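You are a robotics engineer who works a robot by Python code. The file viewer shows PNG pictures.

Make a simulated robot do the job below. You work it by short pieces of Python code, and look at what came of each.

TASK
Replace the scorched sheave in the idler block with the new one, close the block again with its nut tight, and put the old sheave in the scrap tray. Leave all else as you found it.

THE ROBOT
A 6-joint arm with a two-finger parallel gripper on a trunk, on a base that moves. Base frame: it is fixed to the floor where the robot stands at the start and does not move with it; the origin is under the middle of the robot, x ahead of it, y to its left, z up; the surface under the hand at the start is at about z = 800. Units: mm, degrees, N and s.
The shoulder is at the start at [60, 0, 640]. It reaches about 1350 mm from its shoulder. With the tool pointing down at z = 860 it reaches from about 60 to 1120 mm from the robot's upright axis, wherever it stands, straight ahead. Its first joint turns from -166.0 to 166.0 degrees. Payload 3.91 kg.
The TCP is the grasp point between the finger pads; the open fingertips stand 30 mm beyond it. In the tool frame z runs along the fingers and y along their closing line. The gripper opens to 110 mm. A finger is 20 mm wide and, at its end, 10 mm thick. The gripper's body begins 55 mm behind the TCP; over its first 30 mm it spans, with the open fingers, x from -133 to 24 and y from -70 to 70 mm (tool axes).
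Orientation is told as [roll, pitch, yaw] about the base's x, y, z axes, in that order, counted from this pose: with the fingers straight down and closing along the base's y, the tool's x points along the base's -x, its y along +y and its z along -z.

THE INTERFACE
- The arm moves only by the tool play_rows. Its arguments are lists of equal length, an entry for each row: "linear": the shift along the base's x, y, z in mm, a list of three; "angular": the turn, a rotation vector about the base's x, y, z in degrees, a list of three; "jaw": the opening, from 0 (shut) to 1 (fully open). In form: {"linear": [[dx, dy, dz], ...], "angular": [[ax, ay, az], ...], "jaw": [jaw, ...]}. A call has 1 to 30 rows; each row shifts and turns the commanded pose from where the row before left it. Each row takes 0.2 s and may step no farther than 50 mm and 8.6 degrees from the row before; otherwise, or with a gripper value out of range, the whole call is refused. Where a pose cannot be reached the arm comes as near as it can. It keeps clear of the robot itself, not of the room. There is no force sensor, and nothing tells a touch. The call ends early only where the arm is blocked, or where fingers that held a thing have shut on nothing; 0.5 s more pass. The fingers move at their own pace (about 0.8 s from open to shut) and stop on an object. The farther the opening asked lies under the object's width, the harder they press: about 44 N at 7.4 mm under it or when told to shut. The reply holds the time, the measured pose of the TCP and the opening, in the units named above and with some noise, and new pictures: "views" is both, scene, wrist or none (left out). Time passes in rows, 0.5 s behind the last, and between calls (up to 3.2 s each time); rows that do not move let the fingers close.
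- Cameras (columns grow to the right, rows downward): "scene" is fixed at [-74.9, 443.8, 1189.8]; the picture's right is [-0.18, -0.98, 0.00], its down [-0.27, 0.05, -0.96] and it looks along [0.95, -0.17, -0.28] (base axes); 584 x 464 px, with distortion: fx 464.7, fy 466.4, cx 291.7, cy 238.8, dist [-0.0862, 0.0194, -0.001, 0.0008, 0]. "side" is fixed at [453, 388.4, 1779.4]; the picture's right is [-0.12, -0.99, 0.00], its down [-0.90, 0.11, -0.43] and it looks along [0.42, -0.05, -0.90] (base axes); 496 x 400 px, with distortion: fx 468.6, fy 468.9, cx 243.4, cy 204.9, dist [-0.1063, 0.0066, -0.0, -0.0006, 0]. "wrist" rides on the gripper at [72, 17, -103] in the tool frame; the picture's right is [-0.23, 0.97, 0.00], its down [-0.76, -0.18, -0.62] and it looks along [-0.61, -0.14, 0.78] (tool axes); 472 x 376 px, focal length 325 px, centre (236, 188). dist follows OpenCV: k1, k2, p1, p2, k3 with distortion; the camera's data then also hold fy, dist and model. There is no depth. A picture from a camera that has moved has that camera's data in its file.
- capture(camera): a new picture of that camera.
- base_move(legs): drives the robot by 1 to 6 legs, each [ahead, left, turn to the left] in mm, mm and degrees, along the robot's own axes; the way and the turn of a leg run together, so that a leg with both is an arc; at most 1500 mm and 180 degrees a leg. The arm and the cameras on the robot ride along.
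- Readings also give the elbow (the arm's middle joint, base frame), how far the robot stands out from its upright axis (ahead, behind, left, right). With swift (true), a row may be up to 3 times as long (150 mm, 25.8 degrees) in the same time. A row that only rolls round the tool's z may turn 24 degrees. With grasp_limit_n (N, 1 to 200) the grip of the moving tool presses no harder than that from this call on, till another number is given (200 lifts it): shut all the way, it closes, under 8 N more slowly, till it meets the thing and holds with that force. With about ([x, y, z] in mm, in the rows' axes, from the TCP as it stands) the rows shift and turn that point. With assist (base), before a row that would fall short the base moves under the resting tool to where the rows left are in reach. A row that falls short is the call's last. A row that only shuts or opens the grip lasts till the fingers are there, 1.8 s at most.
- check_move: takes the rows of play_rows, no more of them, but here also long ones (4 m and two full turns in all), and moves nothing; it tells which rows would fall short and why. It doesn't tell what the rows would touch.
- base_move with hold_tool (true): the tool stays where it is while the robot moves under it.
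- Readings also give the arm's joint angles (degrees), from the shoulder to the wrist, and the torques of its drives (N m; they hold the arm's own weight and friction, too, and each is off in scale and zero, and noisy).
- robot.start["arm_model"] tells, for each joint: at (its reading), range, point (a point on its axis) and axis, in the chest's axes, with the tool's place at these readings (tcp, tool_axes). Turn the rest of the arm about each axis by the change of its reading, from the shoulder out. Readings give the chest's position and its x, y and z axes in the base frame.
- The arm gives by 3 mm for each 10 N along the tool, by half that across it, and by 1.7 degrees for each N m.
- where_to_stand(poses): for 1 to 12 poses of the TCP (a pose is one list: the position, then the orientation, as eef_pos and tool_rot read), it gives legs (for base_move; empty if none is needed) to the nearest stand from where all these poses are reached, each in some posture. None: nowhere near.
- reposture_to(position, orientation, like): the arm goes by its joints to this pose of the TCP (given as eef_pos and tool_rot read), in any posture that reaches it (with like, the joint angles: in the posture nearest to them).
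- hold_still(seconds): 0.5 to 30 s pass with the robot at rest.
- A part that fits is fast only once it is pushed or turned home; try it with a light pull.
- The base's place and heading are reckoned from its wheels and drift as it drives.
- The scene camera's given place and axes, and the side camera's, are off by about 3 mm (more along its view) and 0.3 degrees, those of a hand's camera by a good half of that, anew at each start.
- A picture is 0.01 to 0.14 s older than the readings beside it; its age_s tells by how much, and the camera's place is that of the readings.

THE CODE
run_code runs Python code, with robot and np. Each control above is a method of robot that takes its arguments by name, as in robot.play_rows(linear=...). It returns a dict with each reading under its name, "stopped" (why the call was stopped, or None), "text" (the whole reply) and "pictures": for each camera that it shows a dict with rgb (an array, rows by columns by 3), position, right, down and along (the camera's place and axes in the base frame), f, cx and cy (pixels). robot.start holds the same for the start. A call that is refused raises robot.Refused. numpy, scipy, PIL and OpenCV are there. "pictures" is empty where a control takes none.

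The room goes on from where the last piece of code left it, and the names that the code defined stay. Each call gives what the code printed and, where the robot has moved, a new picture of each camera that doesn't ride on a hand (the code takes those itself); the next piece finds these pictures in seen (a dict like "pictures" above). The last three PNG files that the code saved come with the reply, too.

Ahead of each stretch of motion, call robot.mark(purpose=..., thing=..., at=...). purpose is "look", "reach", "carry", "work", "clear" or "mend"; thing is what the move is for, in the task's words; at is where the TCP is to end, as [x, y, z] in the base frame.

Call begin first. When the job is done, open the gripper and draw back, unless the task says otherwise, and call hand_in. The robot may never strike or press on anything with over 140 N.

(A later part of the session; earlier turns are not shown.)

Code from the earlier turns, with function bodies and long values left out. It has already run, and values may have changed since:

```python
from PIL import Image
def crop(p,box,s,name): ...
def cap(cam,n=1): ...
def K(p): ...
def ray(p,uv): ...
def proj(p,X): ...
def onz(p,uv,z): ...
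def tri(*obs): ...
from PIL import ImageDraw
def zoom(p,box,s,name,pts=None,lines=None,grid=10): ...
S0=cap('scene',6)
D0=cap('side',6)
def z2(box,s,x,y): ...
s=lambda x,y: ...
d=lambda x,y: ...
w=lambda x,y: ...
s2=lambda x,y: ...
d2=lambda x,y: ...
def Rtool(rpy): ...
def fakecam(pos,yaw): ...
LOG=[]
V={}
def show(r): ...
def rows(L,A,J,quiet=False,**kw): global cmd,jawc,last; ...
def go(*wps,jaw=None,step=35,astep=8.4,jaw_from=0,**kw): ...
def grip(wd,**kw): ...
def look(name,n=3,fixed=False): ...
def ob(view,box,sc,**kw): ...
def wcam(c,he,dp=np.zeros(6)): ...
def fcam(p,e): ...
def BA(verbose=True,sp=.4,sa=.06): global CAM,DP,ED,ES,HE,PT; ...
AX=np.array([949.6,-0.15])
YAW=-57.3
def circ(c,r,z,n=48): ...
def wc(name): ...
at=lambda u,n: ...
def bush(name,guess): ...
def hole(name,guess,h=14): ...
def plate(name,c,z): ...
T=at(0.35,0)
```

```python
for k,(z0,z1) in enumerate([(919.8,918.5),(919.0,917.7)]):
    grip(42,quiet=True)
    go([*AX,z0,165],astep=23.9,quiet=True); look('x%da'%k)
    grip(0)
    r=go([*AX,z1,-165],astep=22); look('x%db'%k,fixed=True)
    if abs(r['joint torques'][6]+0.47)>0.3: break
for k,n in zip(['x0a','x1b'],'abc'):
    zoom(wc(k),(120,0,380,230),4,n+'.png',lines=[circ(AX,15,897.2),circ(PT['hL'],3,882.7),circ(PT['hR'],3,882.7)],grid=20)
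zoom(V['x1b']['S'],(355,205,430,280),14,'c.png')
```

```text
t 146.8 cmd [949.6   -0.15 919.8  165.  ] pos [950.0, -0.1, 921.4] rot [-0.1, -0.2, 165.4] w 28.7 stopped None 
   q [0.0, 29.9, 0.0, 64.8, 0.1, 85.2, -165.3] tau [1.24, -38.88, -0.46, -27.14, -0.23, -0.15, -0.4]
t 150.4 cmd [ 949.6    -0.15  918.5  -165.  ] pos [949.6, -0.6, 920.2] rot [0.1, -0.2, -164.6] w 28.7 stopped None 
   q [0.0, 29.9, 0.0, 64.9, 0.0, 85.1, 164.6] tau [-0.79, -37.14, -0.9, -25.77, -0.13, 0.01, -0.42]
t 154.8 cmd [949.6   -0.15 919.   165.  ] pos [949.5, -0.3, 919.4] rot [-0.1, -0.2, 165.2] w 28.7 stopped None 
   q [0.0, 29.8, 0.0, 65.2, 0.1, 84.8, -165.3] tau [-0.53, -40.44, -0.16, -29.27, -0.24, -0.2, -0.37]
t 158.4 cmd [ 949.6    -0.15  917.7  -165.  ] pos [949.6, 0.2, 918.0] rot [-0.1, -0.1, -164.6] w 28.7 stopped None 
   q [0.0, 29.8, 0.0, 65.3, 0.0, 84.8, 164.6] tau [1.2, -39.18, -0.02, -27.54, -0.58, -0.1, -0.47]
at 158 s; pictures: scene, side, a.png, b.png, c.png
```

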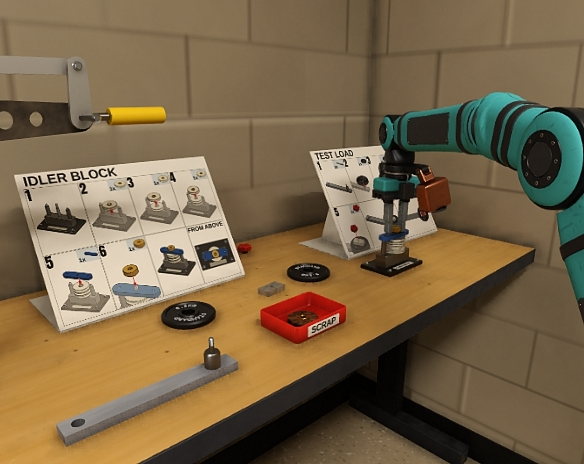

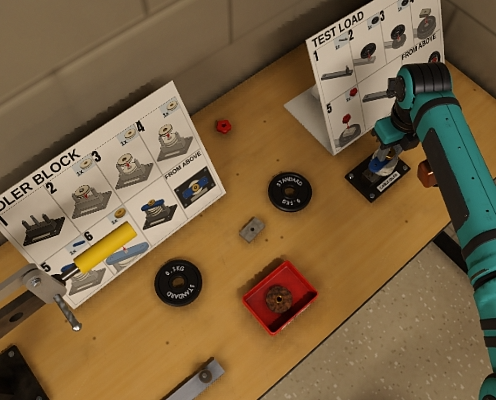

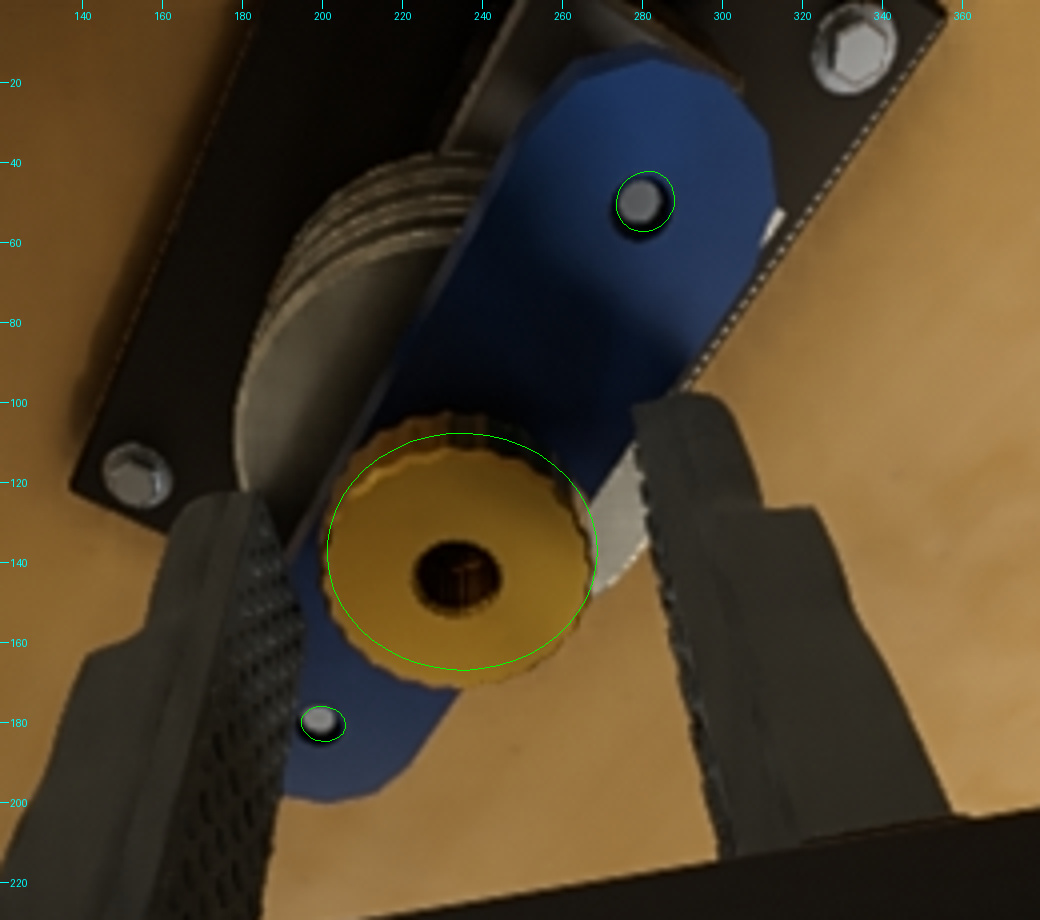

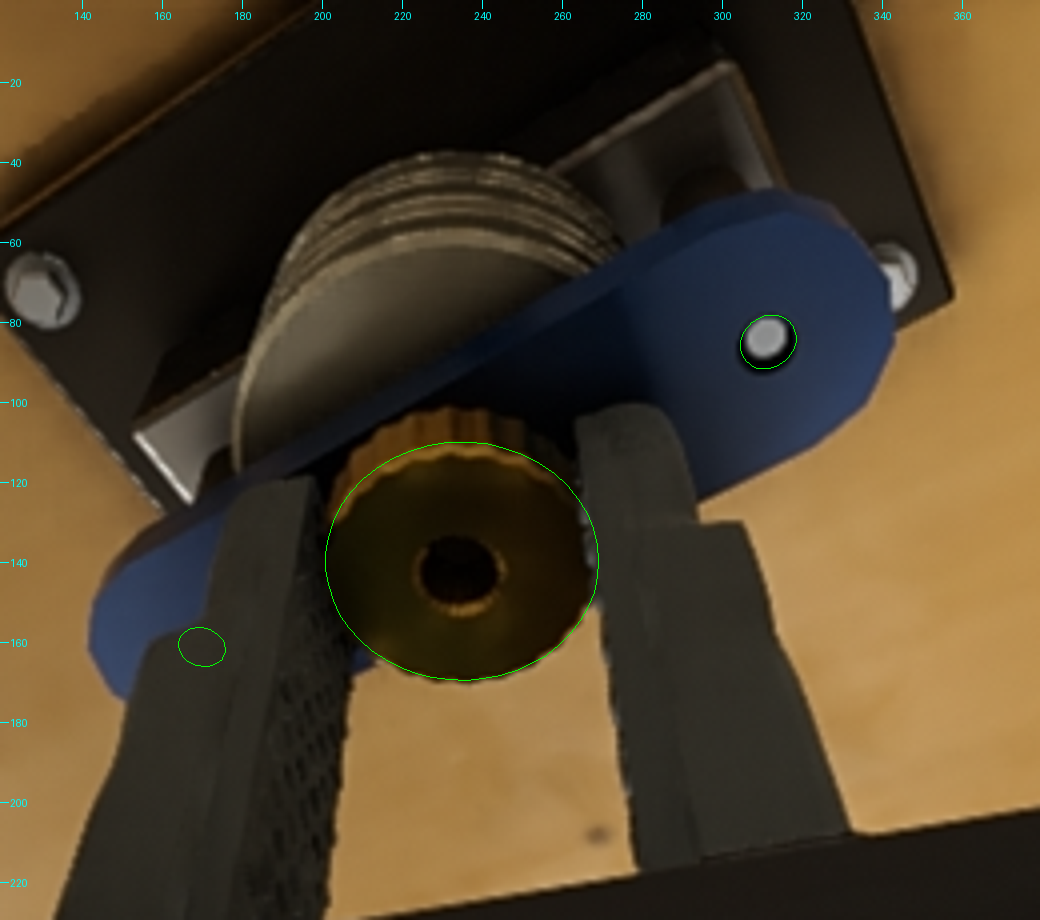

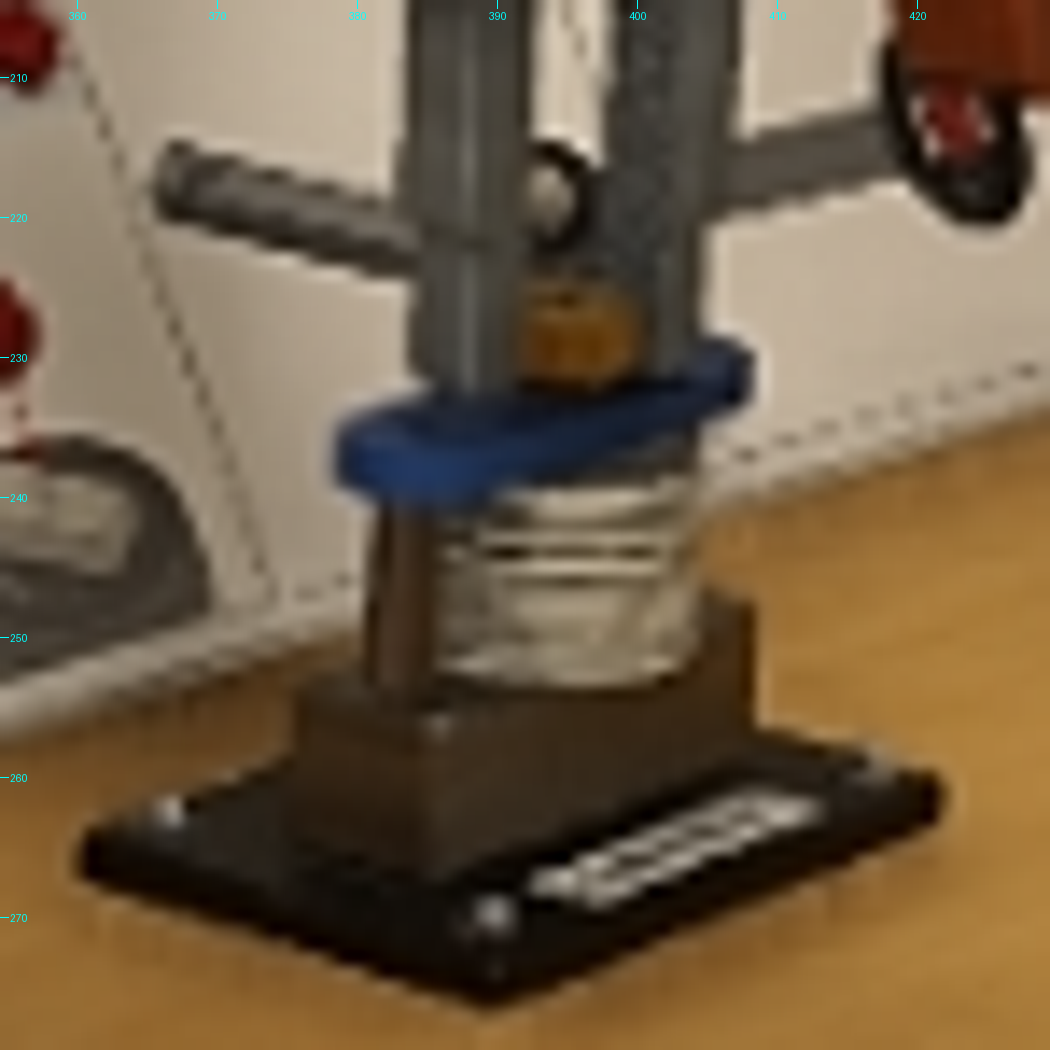

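```python
def strip(names,fn='a.png'):
    ims=[]
    for k in names:
        a=V[k]['rgb'][95:180,195:275].astype(float); a=np.clip(a/np.percentile(a,97),0,1)**.7*255
        im=Image.fromarray(a.astype(np.uint8)).resize((400,425),Image.BICUBIC); dr=ImageDraw.Draw(im); dr.text((5,5),k,fill=(0,255,255)); dr.line([200,0,200,25],fill=(0,255,0)); dr.line([200,400,200,425],fill=(0,255,0)); ims.append(np.array(im))
    while len(ims)%3: ims.append(np.zeros_like(ims[0]))
    Image.fromarray(np.vstack([np.hstack(ims[i:i+3]) for i in range(0,len(ims),3)])).save(fn)
grip(42,quiet=True)
go([*AX,918.6,165],astep=23.9,quiet=True)
grip(0); look('y0'); ns=['y0']
for k,(zz,yy) in enumerate([(917.9,-15),(917.6,-90),(917.3,-165)]):
    r=go([*AX,zz,yy],astep=20); look('y%d'%(k+1)); ns.append('y%d'%(k+1))
    if abs(r['joint torques'][6]+0.47)>0.3: break
strip(ns)
zoom(wc(ns[-1]),(120,0,380,230),4,'b.png',lines=[circ(AX,15,897.2),circ(PT['hL'],3,882.7),circ(PT['hR'],3,882.7)],grid=20)
```

```text
t 162.8 cmd [949.6   -0.15 918.6  165.  ] pos [949.4, -0.7, 919.2] rot [0.1, 0.1, 165.4] w 28.2 stopped None 
   q [0.0, 29.7, 0.0, 65.4, -0.1, 84.6, -165.4] tau [1.16, -38.82, 0.4, -28.36, -0.73, 0.04, -0.36]
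t 165.2 cmd [949.6   -0.15 917.9  -15.  ] pos [951.9, 0.0, 918.7] rot [0.1, 0.1, -14.3] w 28.2 stopped None 
   q [0.0, 29.8, 0.0, 65.2, 0.1, 84.7, 14.4] tau [2.37, -41.0, -0.24, -26.01, -0.34, 0.38, -0.56]
t 166.4 cmd [949.6   -0.15 917.6  -90.  ] pos [948.5, -1.2, 918.3] rot [0.2, 0.0, -89.8] w 28.2 stopped None 
   q [0.0, 29.8, 0.0, 65.3, 0.0, 84.5, 89.7] tau [-0.63, -39.2, -0.12, -29.47, -0.1, -0.5, -0.52]
t 167.8 cmd [ 949.6    -0.15  917.3  -165.  ] pos [950.6, -0.0, 918.0] rot [0.1, 0.0, -164.8] w 28.2 stopped None 
   q [0.0, 29.7, 0.0, 65.4, -0.1, 84.5, 164.8] tau [0.35, -39.77, 0.18, -28.43, 0.03, -0.23, -0.44]
at 168 s; pictures: scene, side, a.png, b.png
```

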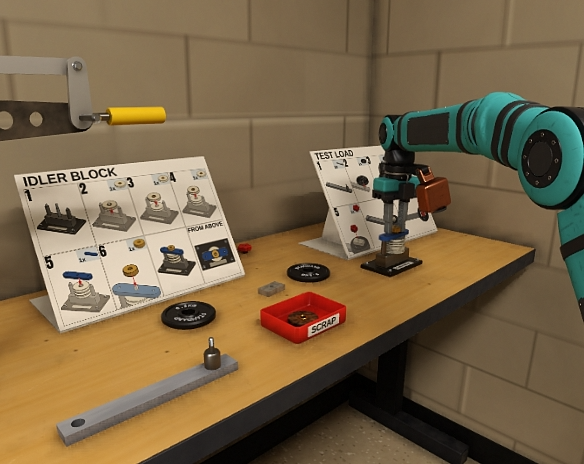

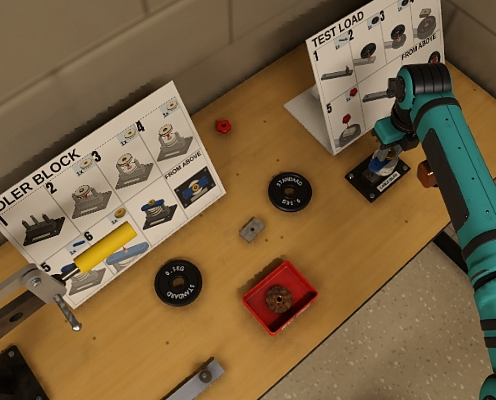

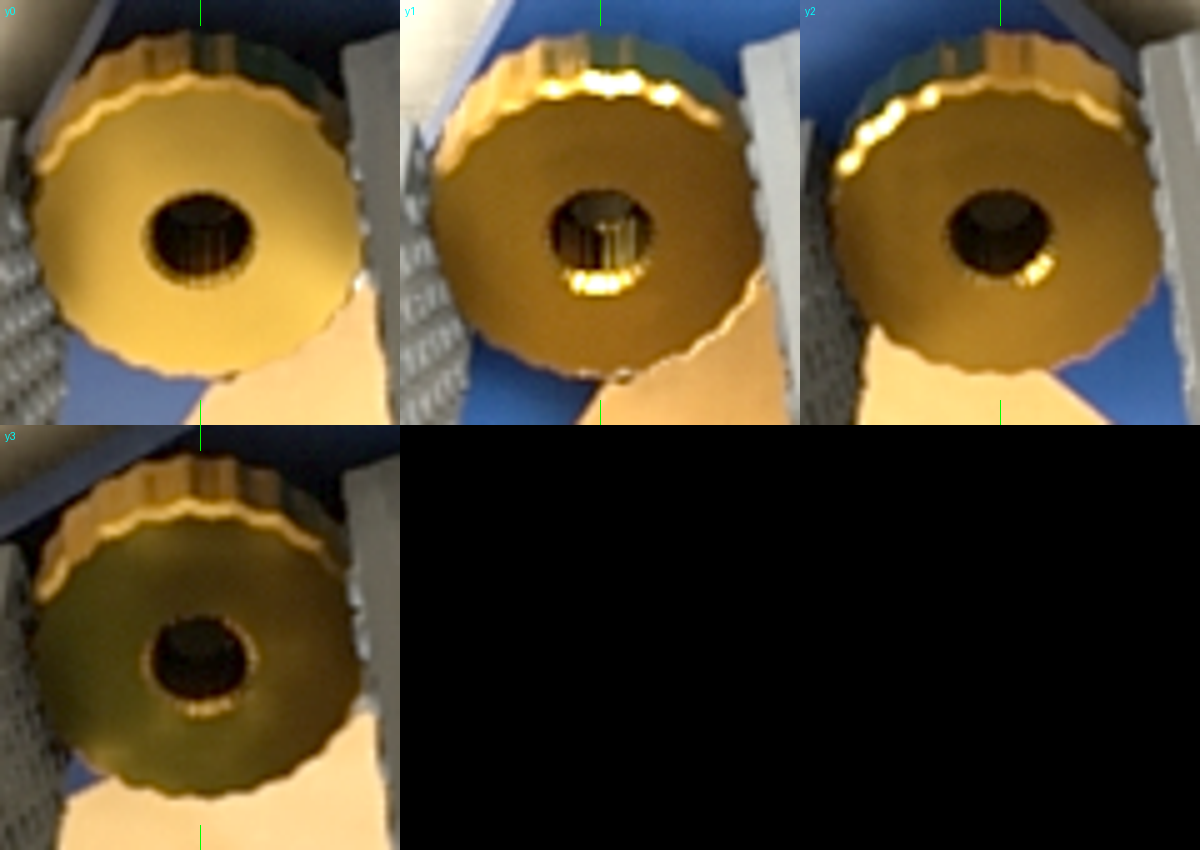

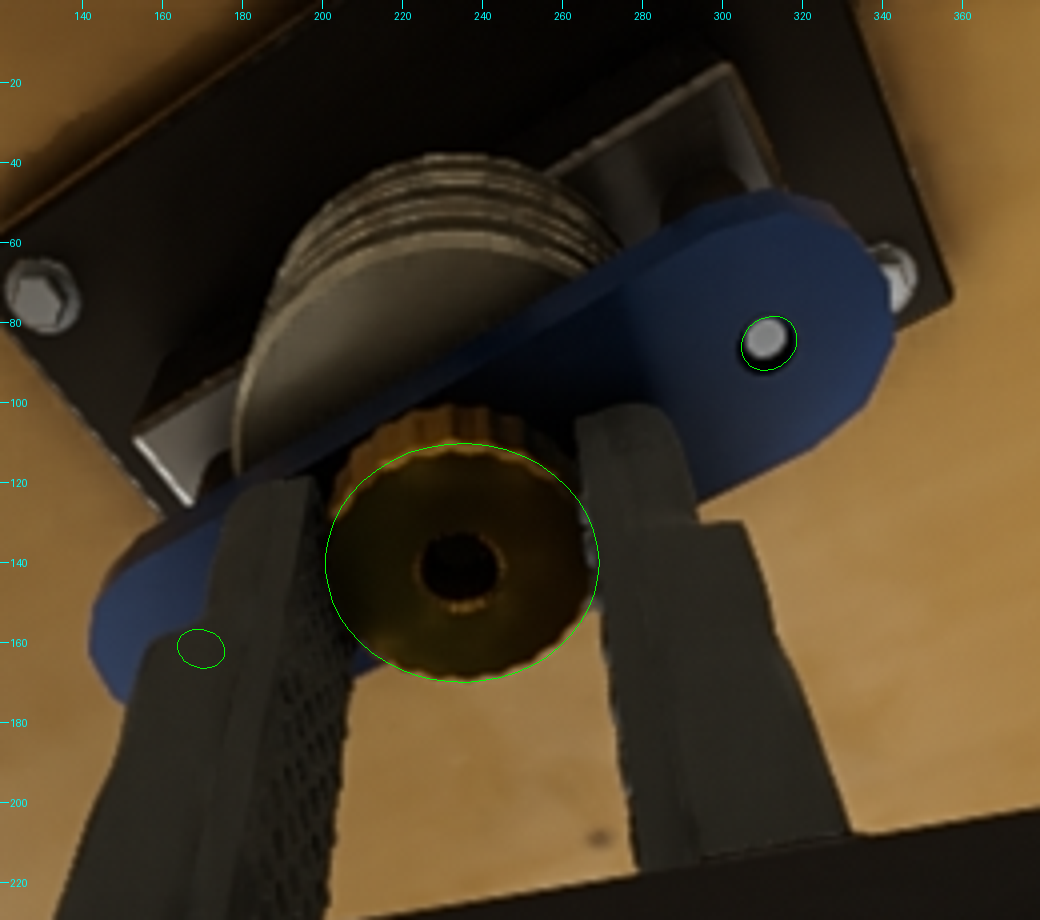

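```python
grip(42,quiet=True)
go([*AX,917.6,165],astep=23.9,quiet=True)
grip(0); look('z0'); ns=['z0']
for k,yy in enumerate([30,8,-14,-36,-58,-80,-102,-124,-146]):
    r=go([*AX,917.6-(165-yy)/360*1.25,yy],astep=17 if k==0 else 11); look('z%d'%(k+1)); ns.append('z%d'%(k+1))
    if abs(r['joint torques'][6]+0.47)>0.25: break
strip(ns[-6:])
zoom(wc(ns[-1]),(120,0,380,230),4,'b.png',lines=[circ(AX,15,897.2),circ(PT['hL'],3,882.7),circ(PT['hR'],3,882.7)],grid=20)
```

```text
t 172.2 cmd [949.6   -0.15 917.6  165.  ] pos [949.8, -0.5, 917.3] rot [0.2, -0.2, 165.5] w 28.7 stopped None 
   q [0.0, 29.8, 0.0, 65.4, -0.1, 84.6, -165.4] tau [1.1, -38.69, -0.29, -30.19, -0.21, -0.63, -0.52]
t 174.3 cmd [949.6   -0.15 917.13  30.  ] pos [951.4, -0.3, 916.6] rot [0.2, -0.2, 30.2] w 28.7 stopped None 
   q [0.0, 29.8, 0.0, 65.3, 0.3, 84.4, -30.2] tau [1.55, -39.61, -0.14, -23.84, -0.49, 0.46, -0.37]
t 175.2 cmd [949.6   -0.15 917.05   8.  ] pos [951.4, -0.5, 916.5] rot [0.0, -0.3, 8.3] w 28.7 stopped None 
   q [0.0, 29.7, 0.0, 65.5, 0.2, 84.2, -8.4] tau [-0.05, -39.98, -0.44, -26.81, -0.81, 0.44, -0.49]
t 176.0 cmd [949.6   -0.15 916.98 -14.  ] pos [950.9, -1.0, 917.3] rot [0.2, -0.1, -13.6] w 28.7 stopped None 
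   q [0.1, 29.8, 0.0, 65.4, 0.2, 84.4, 13.5] tau [1.27, -40.34, -0.13, -28.11, -0.31, 0.35, -0.34]
t 176.8 cmd [949.6   -0.15 916.9  -36.  ] pos [949.6, 0.2, 916.8] rot [-0.1, -0.3, -35.3] w 28.4 stopped None 
   q [0.0, 29.7, 0.0, 65.6, -0.1, 84.3, 35.3] tau [2.35, -39.56, -0.52, -28.99, -1.11, -0.39, -0.17]
at 177 s; pictures: scene, side, a.png, b.png
```

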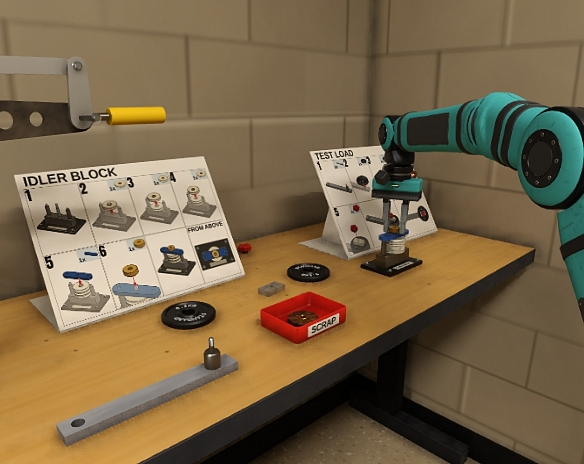

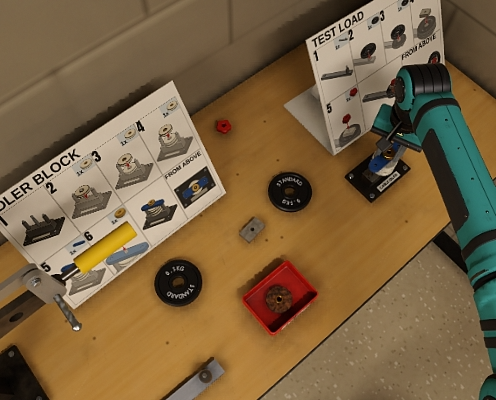

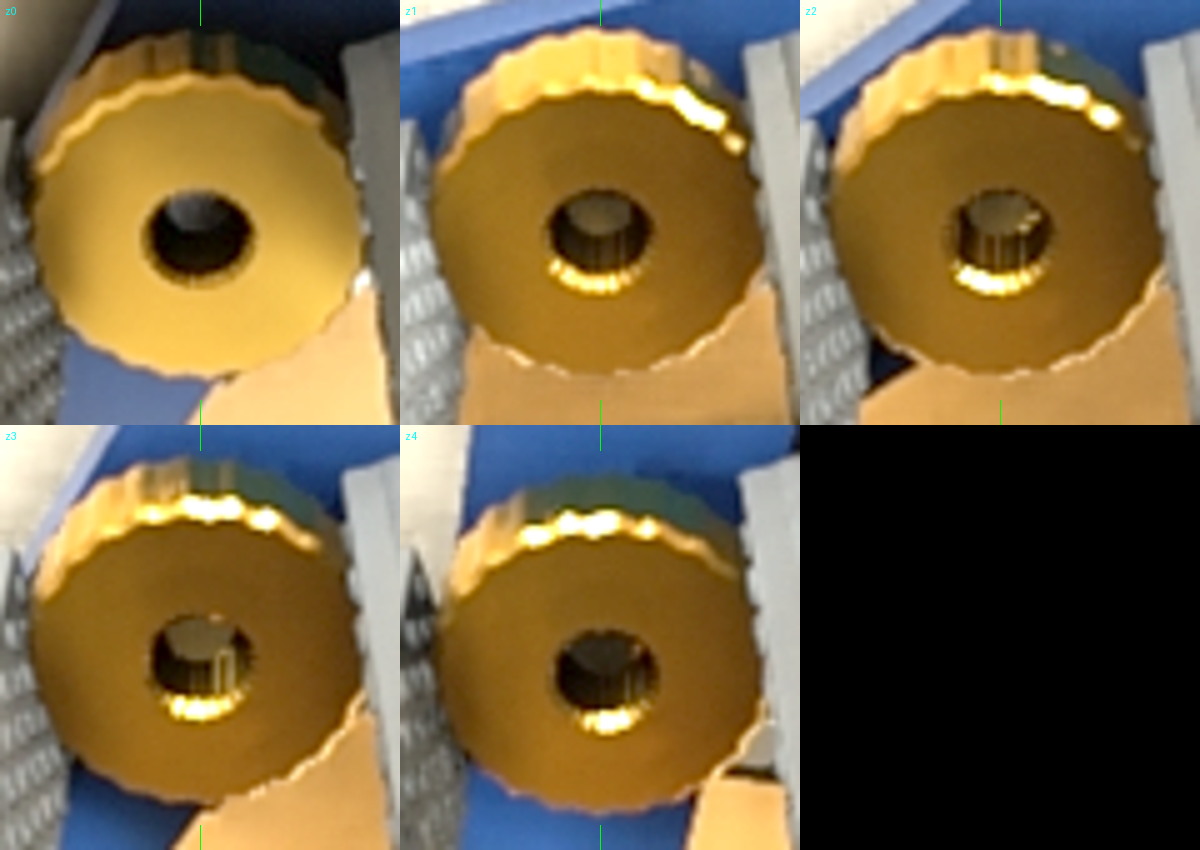

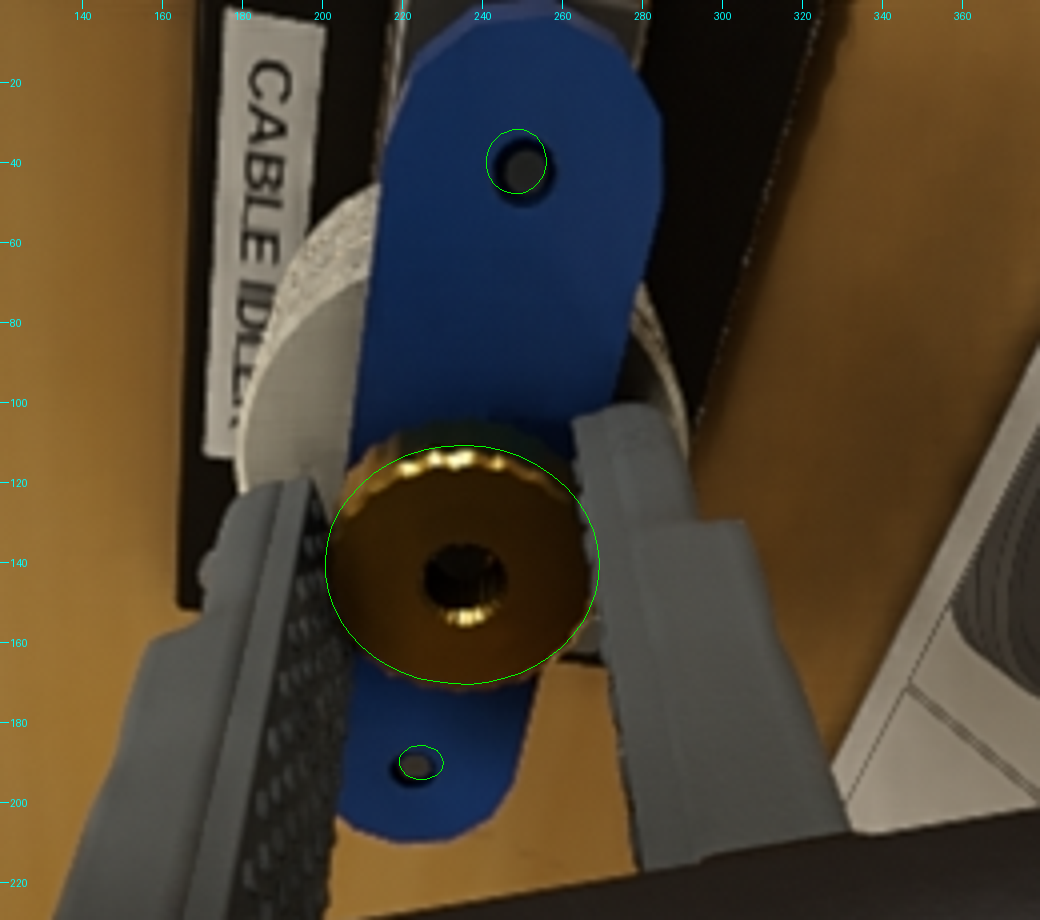

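```python
from scipy.ndimage import map_coordinates,gaussian_filter1d
def unwrap(name,cuv):
    c=wc(name); z=V[name]['cmd'][2]-19.5; yaw=V[name]['cmd'][3]
    C=onz(c,cuv,z)
    th=np.arange(-180,180,.3); rr=np.arange(12,17,.05)
    TH,RR=np.meshgrid(np.radians(th+yaw-13+90),rr)
    X=np.c_[(C[0]+RR*np.cos(TH)).ravel(),(C[1]+RR*np.sin(TH)).ravel(),np.full(TH.size,z)]
    uv=proj(c,X)
    im=np.stack([map_coordinates(c['rgb'][...,k].astype(float),[uv[:,1],uv[:,0]],order=3).reshape(TH.shape) for k in range(3)],-1)
    return im
cs={'z0':(234.4,142),'z1':(234.6,142),'z2':(234.6,142),'z3':(234.9,142.5),'z4':(235.6,145),'n1':(234.8,144.6),'n2':(234.8,144.6),'n3':(235,144.6)}
def sheet(cs,fn='a.png'):
    ims=[]
    for k,cuv in cs.items():
        a=unwrap(k,cuv); a=np.clip(a/np.percentile(a,97),0,1)**.7*255
        im=Image.fromarray(a.astype(np.uint8)); dr=ImageDraw.Draw(im); dr.text((5,5),k,fill=(0,255,255))
        for x in range(0,1200,100): dr.line([x,0,x,20],fill=(0,255,0))
        ims.append(np.array(im))
    Image.fromarray(np.vstack(ims)).save(fn)
sheet(cs)
```

```text
at 177 s; pictures: a.png
```

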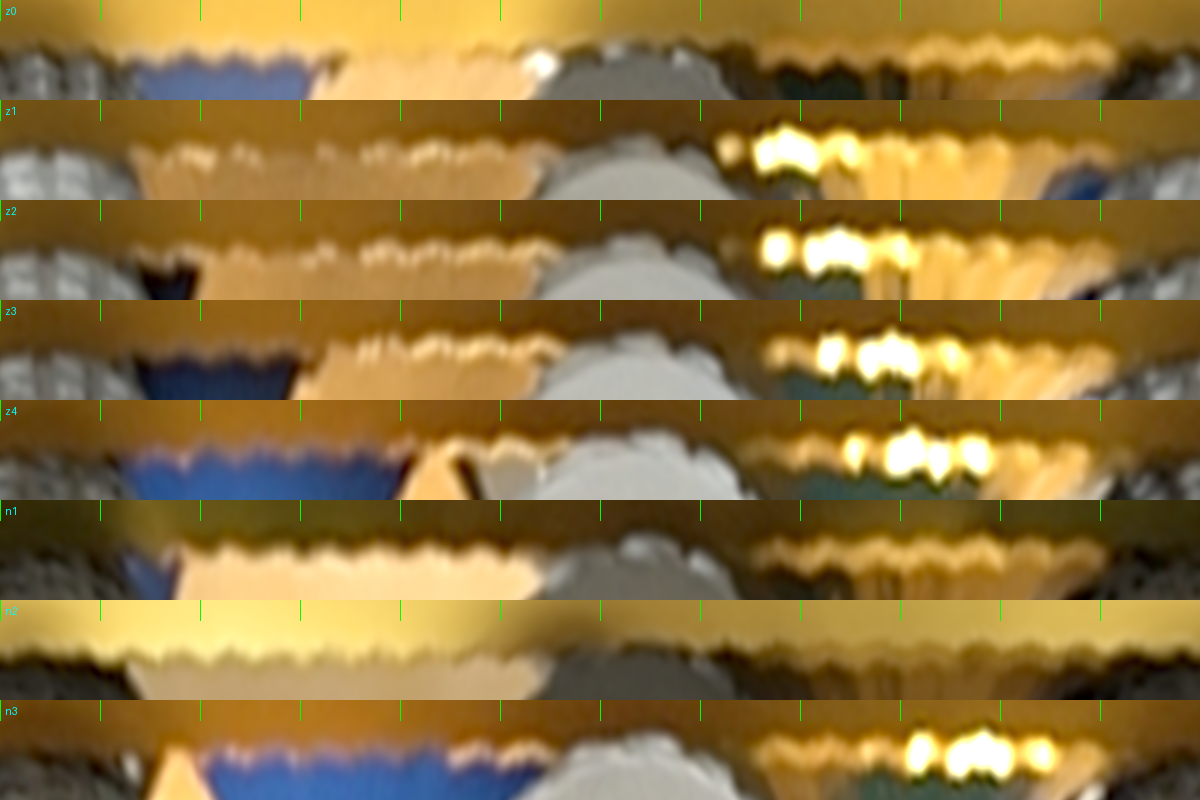

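```python
r=go([*AX,916.9,-46],astep=3.4); look('z5',n=5,fixed=True)
cs2={k:cs[k] for k in ['z0','z3','z4']}; cs2['z5']=(235.6,145); cs2['n1']=cs['n1']; cs2['n3']=cs['n3']
sheet(cs2)
zoom(wc('z5'),(120,0,380,230),4,'b.png',lines=[circ(AX,15,897.2),circ(PT['hL'],3,882.7),circ(PT['hR'],3,882.7)],grid=20)
```

```text
t 177.7 cmd [949.6   -0.15 916.9  -46.  ] pos [949.8, 0.0, 916.7] rot [0.2, 0.0, -44.8] w 28.4 stopped None 
   q [0.0, 29.7, 0.0, 65.5, 0.1, 84.3, 44.8] tau [2.16, -38.86, 0.07, -28.64, -0.91, -0.11, -0.03]
at 178 s; pictures: scene, side, a.png, b.png
```

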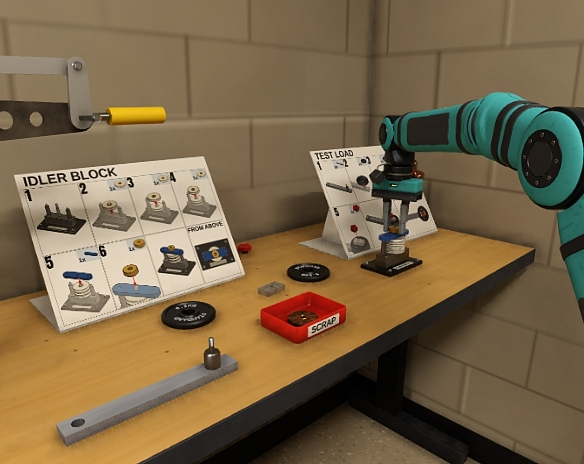

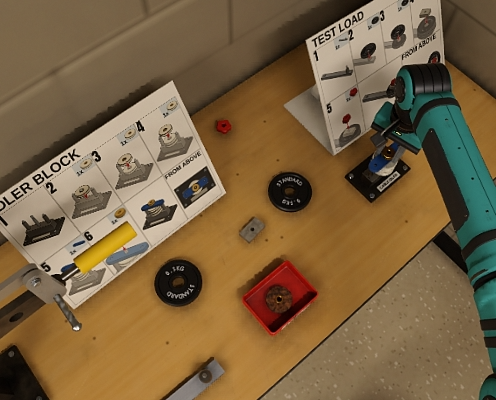

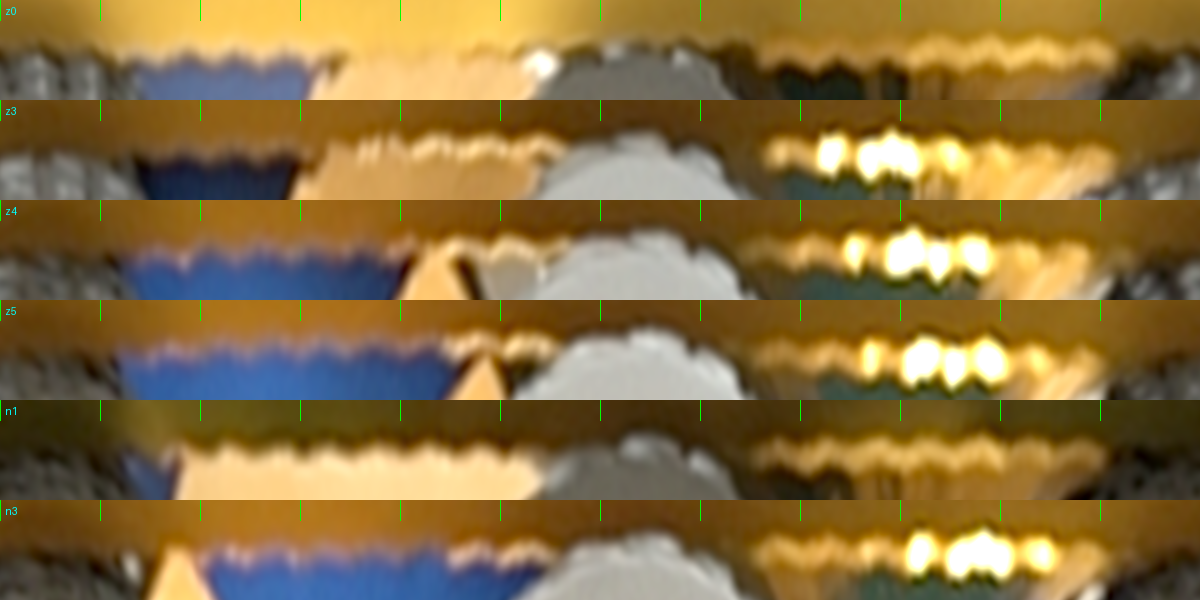

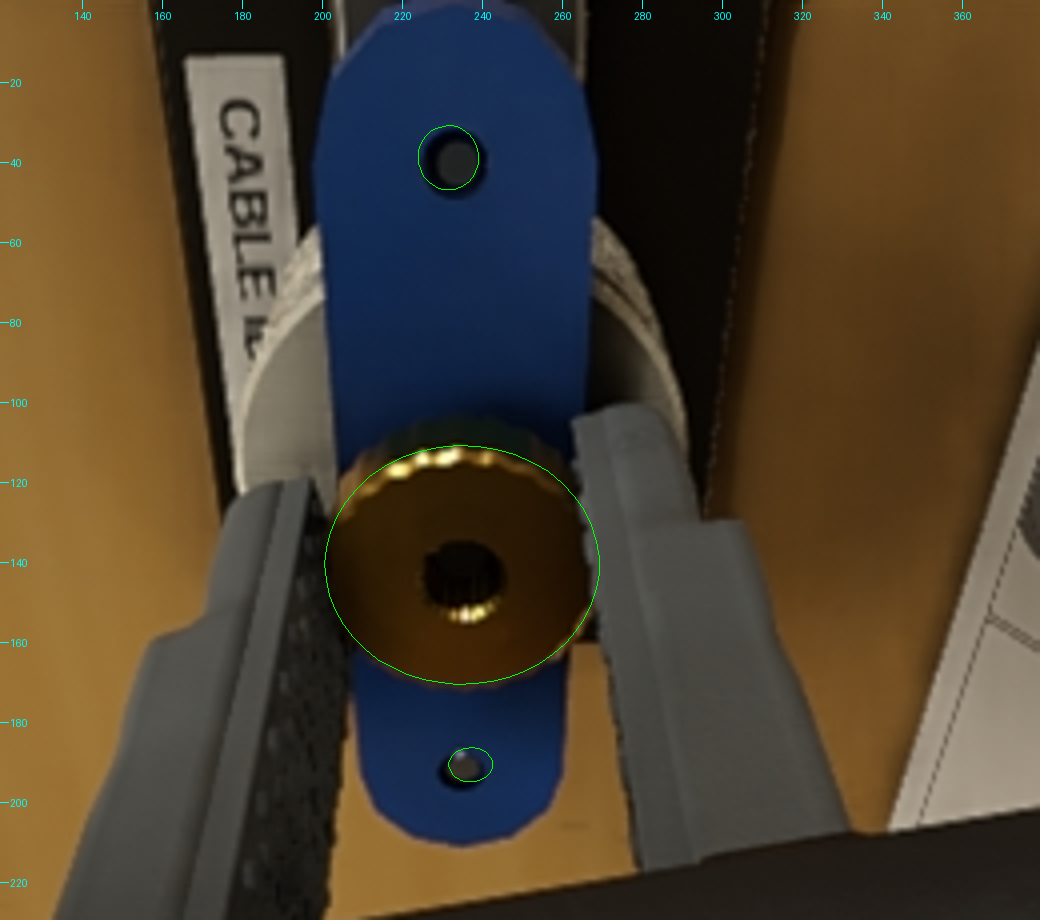

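```python
r=go([*AX,916.9,YAW],astep=3.8); look('z6',n=5,fixed=True)
cs2={k:cs[k] for k in ['z0','z3','z4']}; cs2['z5']=(235.4,144.3); cs2['z6']=(235.4,144.3); cs2['n3']=cs['n3']
sheet(cs2)
zoom(wc('z6'),(120,0,380,230),4,'b.png',lines=[circ(AX,15,897.2),circ(PT['hL'],3,882.7),circ(PT['hR'],3,882.7)],grid=20)
```

```text
t 178.6 cmd [949.6   -0.15 916.9  -57.3 ] pos [949.5, -0.3, 917.5] rot [0.1, 0.1, -56.5] w 28.4 stopped None 
   q [0.1, 29.8, 0.0, 65.5, 0.2, 84.3, 56.4] tau [1.83, -39.03, -0.52, -27.99, -0.7, -0.02, -0.43]
at 179 s; pictures: scene, side, a.png, b.png
```

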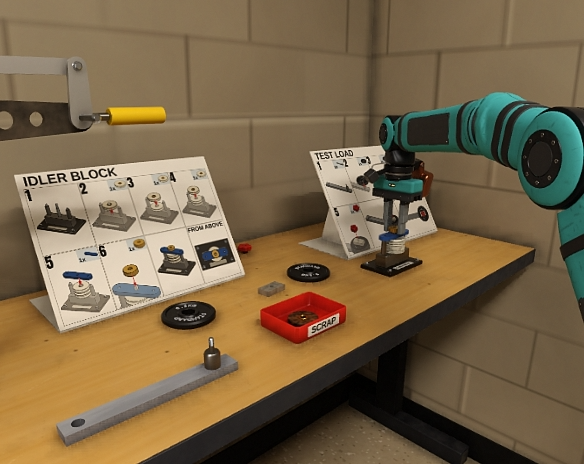

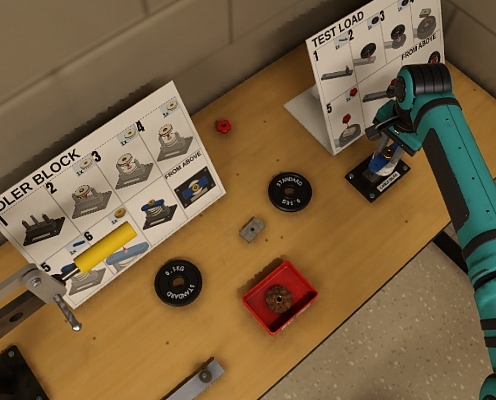

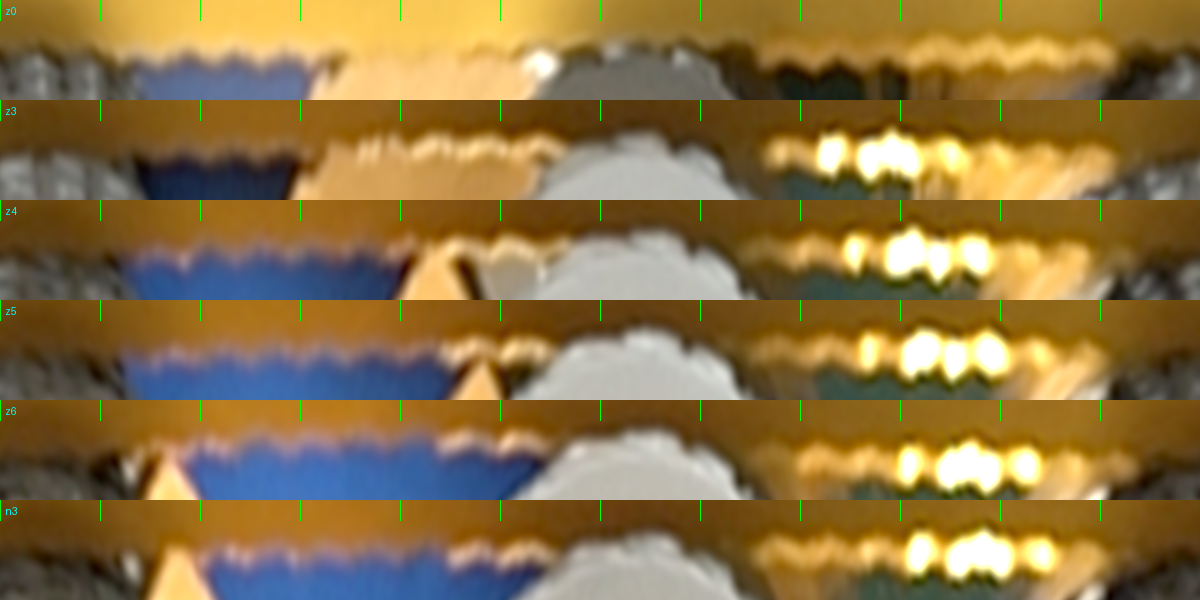

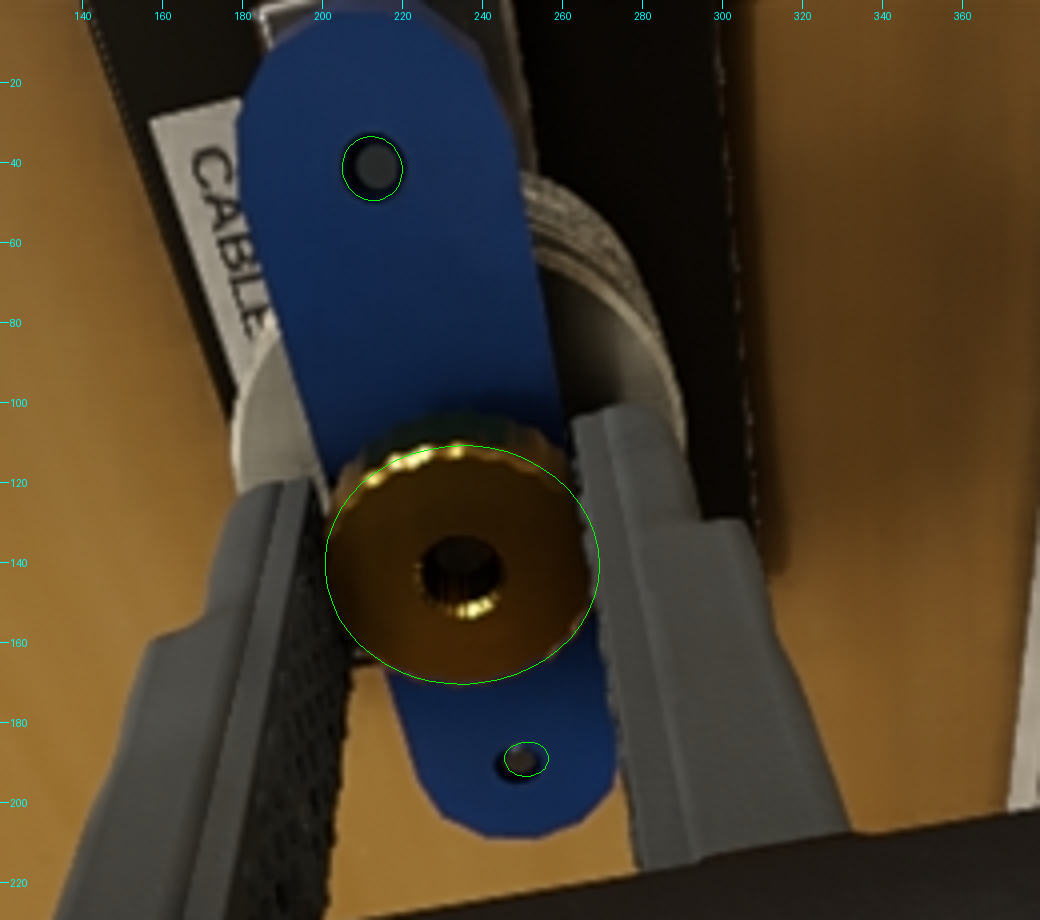

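```python
def phase(name,cuv):
    a=unwrap(name,cuv)
    s=a.sum(-1)+1; f=a[...,2]/s   # blue share: low on brass
    out=[]
    rng={'z0':(140,300),'z3':(150,285),'z4':(140,385),'z5':(140,430),'z6':(205,430),'n3':(215,440),'z7':(230,500)}[name]
    xs=np.arange(*rng); e=[]
    for x in xs:
        col=f[:,x]; lo=np.median(col[:20]); hi=np.median(col[-12:]); e.append(np.sum(np.clip((hi-col)/(hi-lo),0,1)))
    e=np.array(e); th=np.radians(xs*.3-180)
    A=np.c_[np.cos(24*th),np.sin(24*th),np.ones_like(th),th,th**2]; c=np.linalg.lstsq(A,e,rcond=None)[0]
    ph=np.degrees(np.arctan2(c[1],c[0]))/24
    return ph%15,(ph+V[name]['read']['tool_rot'][2])%15,np.hypot(*c[:2])
for k,cuv in [('z0',(234.4,142)),('z3',(234.9,142.5)),('z4',(235.6,145)),('z5',(235.4,144.3)),('z6',(235,143)),('n3',(235,144.6))]:
    print(k,V[k]['read']['tool_rot'][2],np.round(phase(k,cuv),2))
strip(['z4','z5','z6','n3','n1','y2'])
print([ (l[0][3],l[1]['tool_rot'][2],l[1]['joint torques'][6]) for l in LOG[-12:]])
print(np.std([l[1]['joint torques'][6] for l in LOG[:-5]]),np.mean([l[1]['joint torques'][6] for l in LOG[:-5]]))
```

```text
z0 165.5 [3.32 3.82 2.74]
z3 -13.6 [2.95 4.35 3.29]
z4 -35.3 [10.14  4.84  2.95]
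z5 -44.8 [0.   0.2  2.38]
z6 -56.5 [11.09 14.59  2.86]
n3 -57.2 [14.74  2.54  2.78]
[(np.float64(-15.0), -14.3, -0.56), (np.float64(-90.0), -89.8, -0.52), (np.float64(-165.0), -164.8, -0.44), (np.float64(-165.0), -164.9, -0.59), (np.float64(165.0), 165.4, -0.41), (np.float64(165.0), 165.5, -0.52), (np.float64(30.0), 30.2, -0.37), (np.float64(8.0), 8.3, -0.49), (np.float64(-14.0), -13.6, -0.34), (np.float64(-36.0), -35.3, -0.17), (np.float64(-46.0), -44.8, -0.03), (np.float64(-57.3), -56.5, -0.43)]
0.08197582041758468 -0.48394230769230767
at 179 s; pictures: a.png
```

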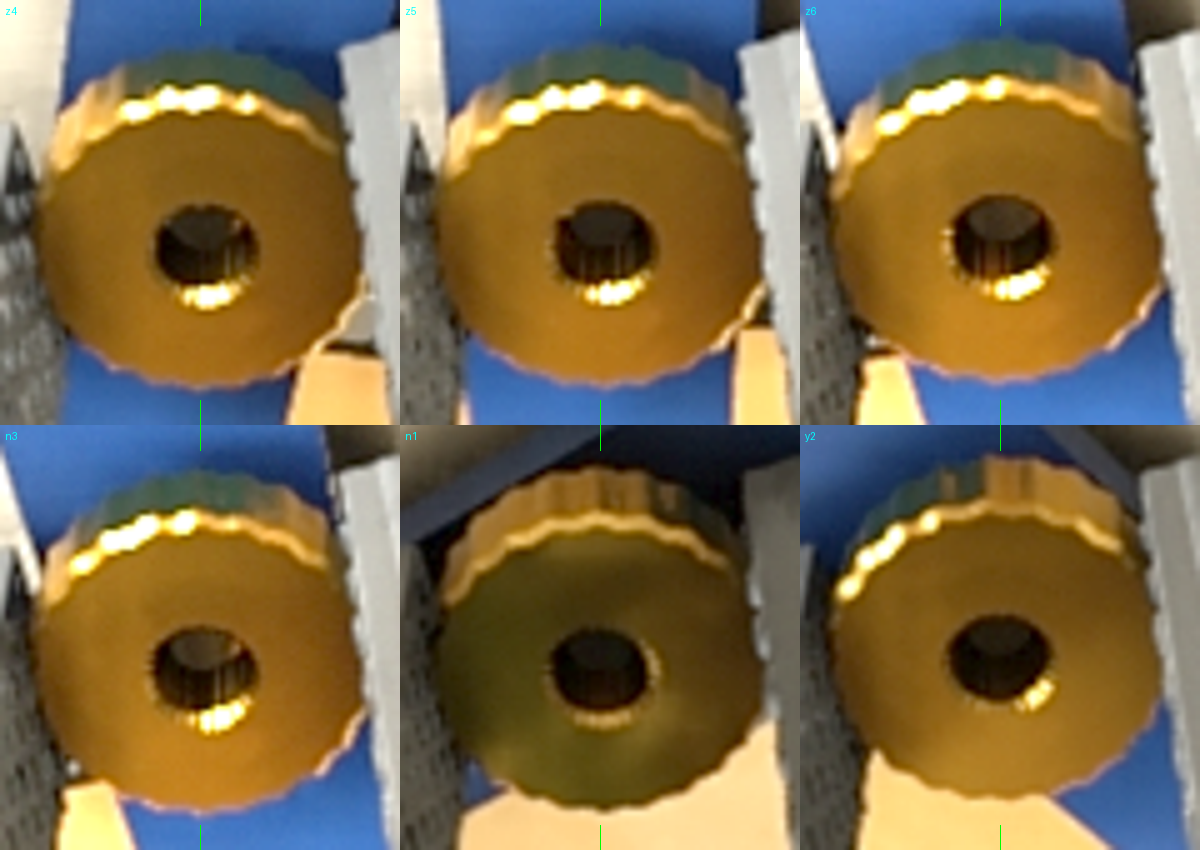

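```python
r=go([*AX,916.9,YAW-7],astep=3.5); look('z7',n=5,fixed=True)
print(np.round(phase('z7',(235,143)),2))
cs2={'z5':(235.4,144.3),'z6':(235,143),'z7':(235,143)}
sheet(cs2); strip(['z5','z6','z7'],'b.png')
```

```text
t 179.4 cmd [949.6   -0.15 916.9  -64.3 ] pos [949.6, -0.6, 917.4] rot [0.1, 0.1, -63.2] w 28.6 stopped None 
   q [0.1, 29.8, 0.0, 65.5, 0.2, 84.3, 63.0] tau [2.18, -39.72, -0.36, -28.09, -0.64, -0.16, 0.01]
[ 3.13 14.93  3.54]
at 179 s; pictures: scene, side, a.png, b.png
```

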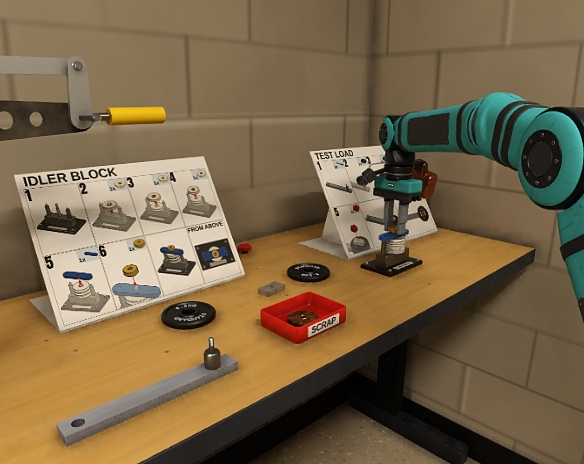

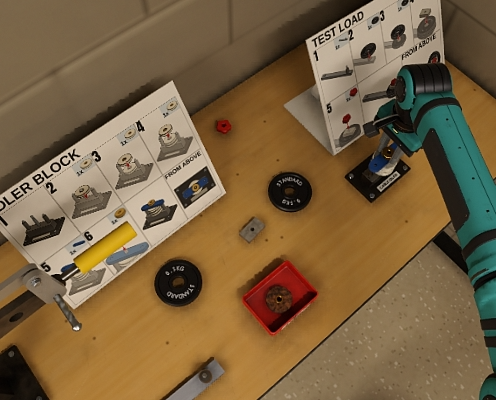

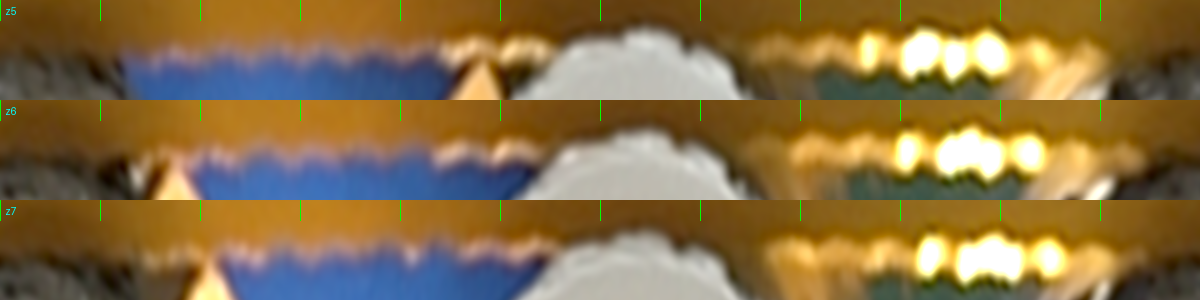

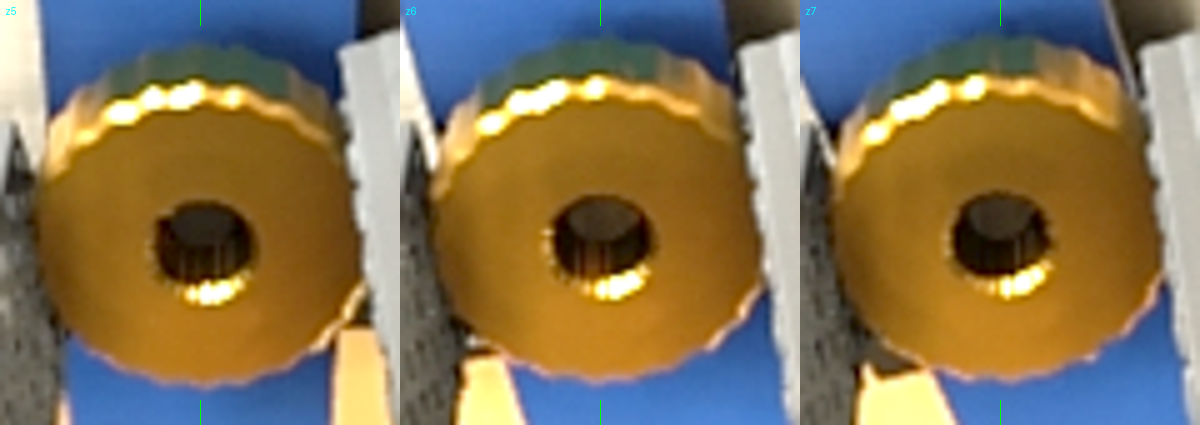

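```python
robot.mark(purpose='clear',thing='idler block',at=[780,-10,1060])
grip(50,quiet=True); look('f0')
go([*AX,955,YAW-7,20],[900,-3,1015,YAW-7],[780,-10,1060,YAW-7],jaw=110,jaw_from=1); look('f1',fixed=True)
a=zoom(V['f1']['S'],(355,210,430,282),8,'a.png');b=zoom(S0,(355,210,430,282),8,'a.png')
Image.fromarray(np.hstack([a,b])).save('a.png')
Image.fromarray(np.hstack([V['f1']['D']['rgb'],D0['rgb']])).resize((1488,600),Image.BICUBIC).save('b.png')
zoom(wc('f0'),(120,0,380,230),4,'c.png',lines=[circ(AX,15,897.2)],grid=20)
```

```text
t 182.4 cmd [ 780.   -10.  1060.   -64.3] pos [781.0, -12.0, 1059.5] rot [0.1, 0.3, -64.3] w 109.5 stopped None 
   q [1.0, 12.2, 0.0, 76.6, 0.2, 91.0, 63.2] tau [-0.79, -27.15, 0.02, -28.87, -0.35, -0.25, -0.49]
at 182 s; pictures: scene, side, a.png, b.png, c.png
```

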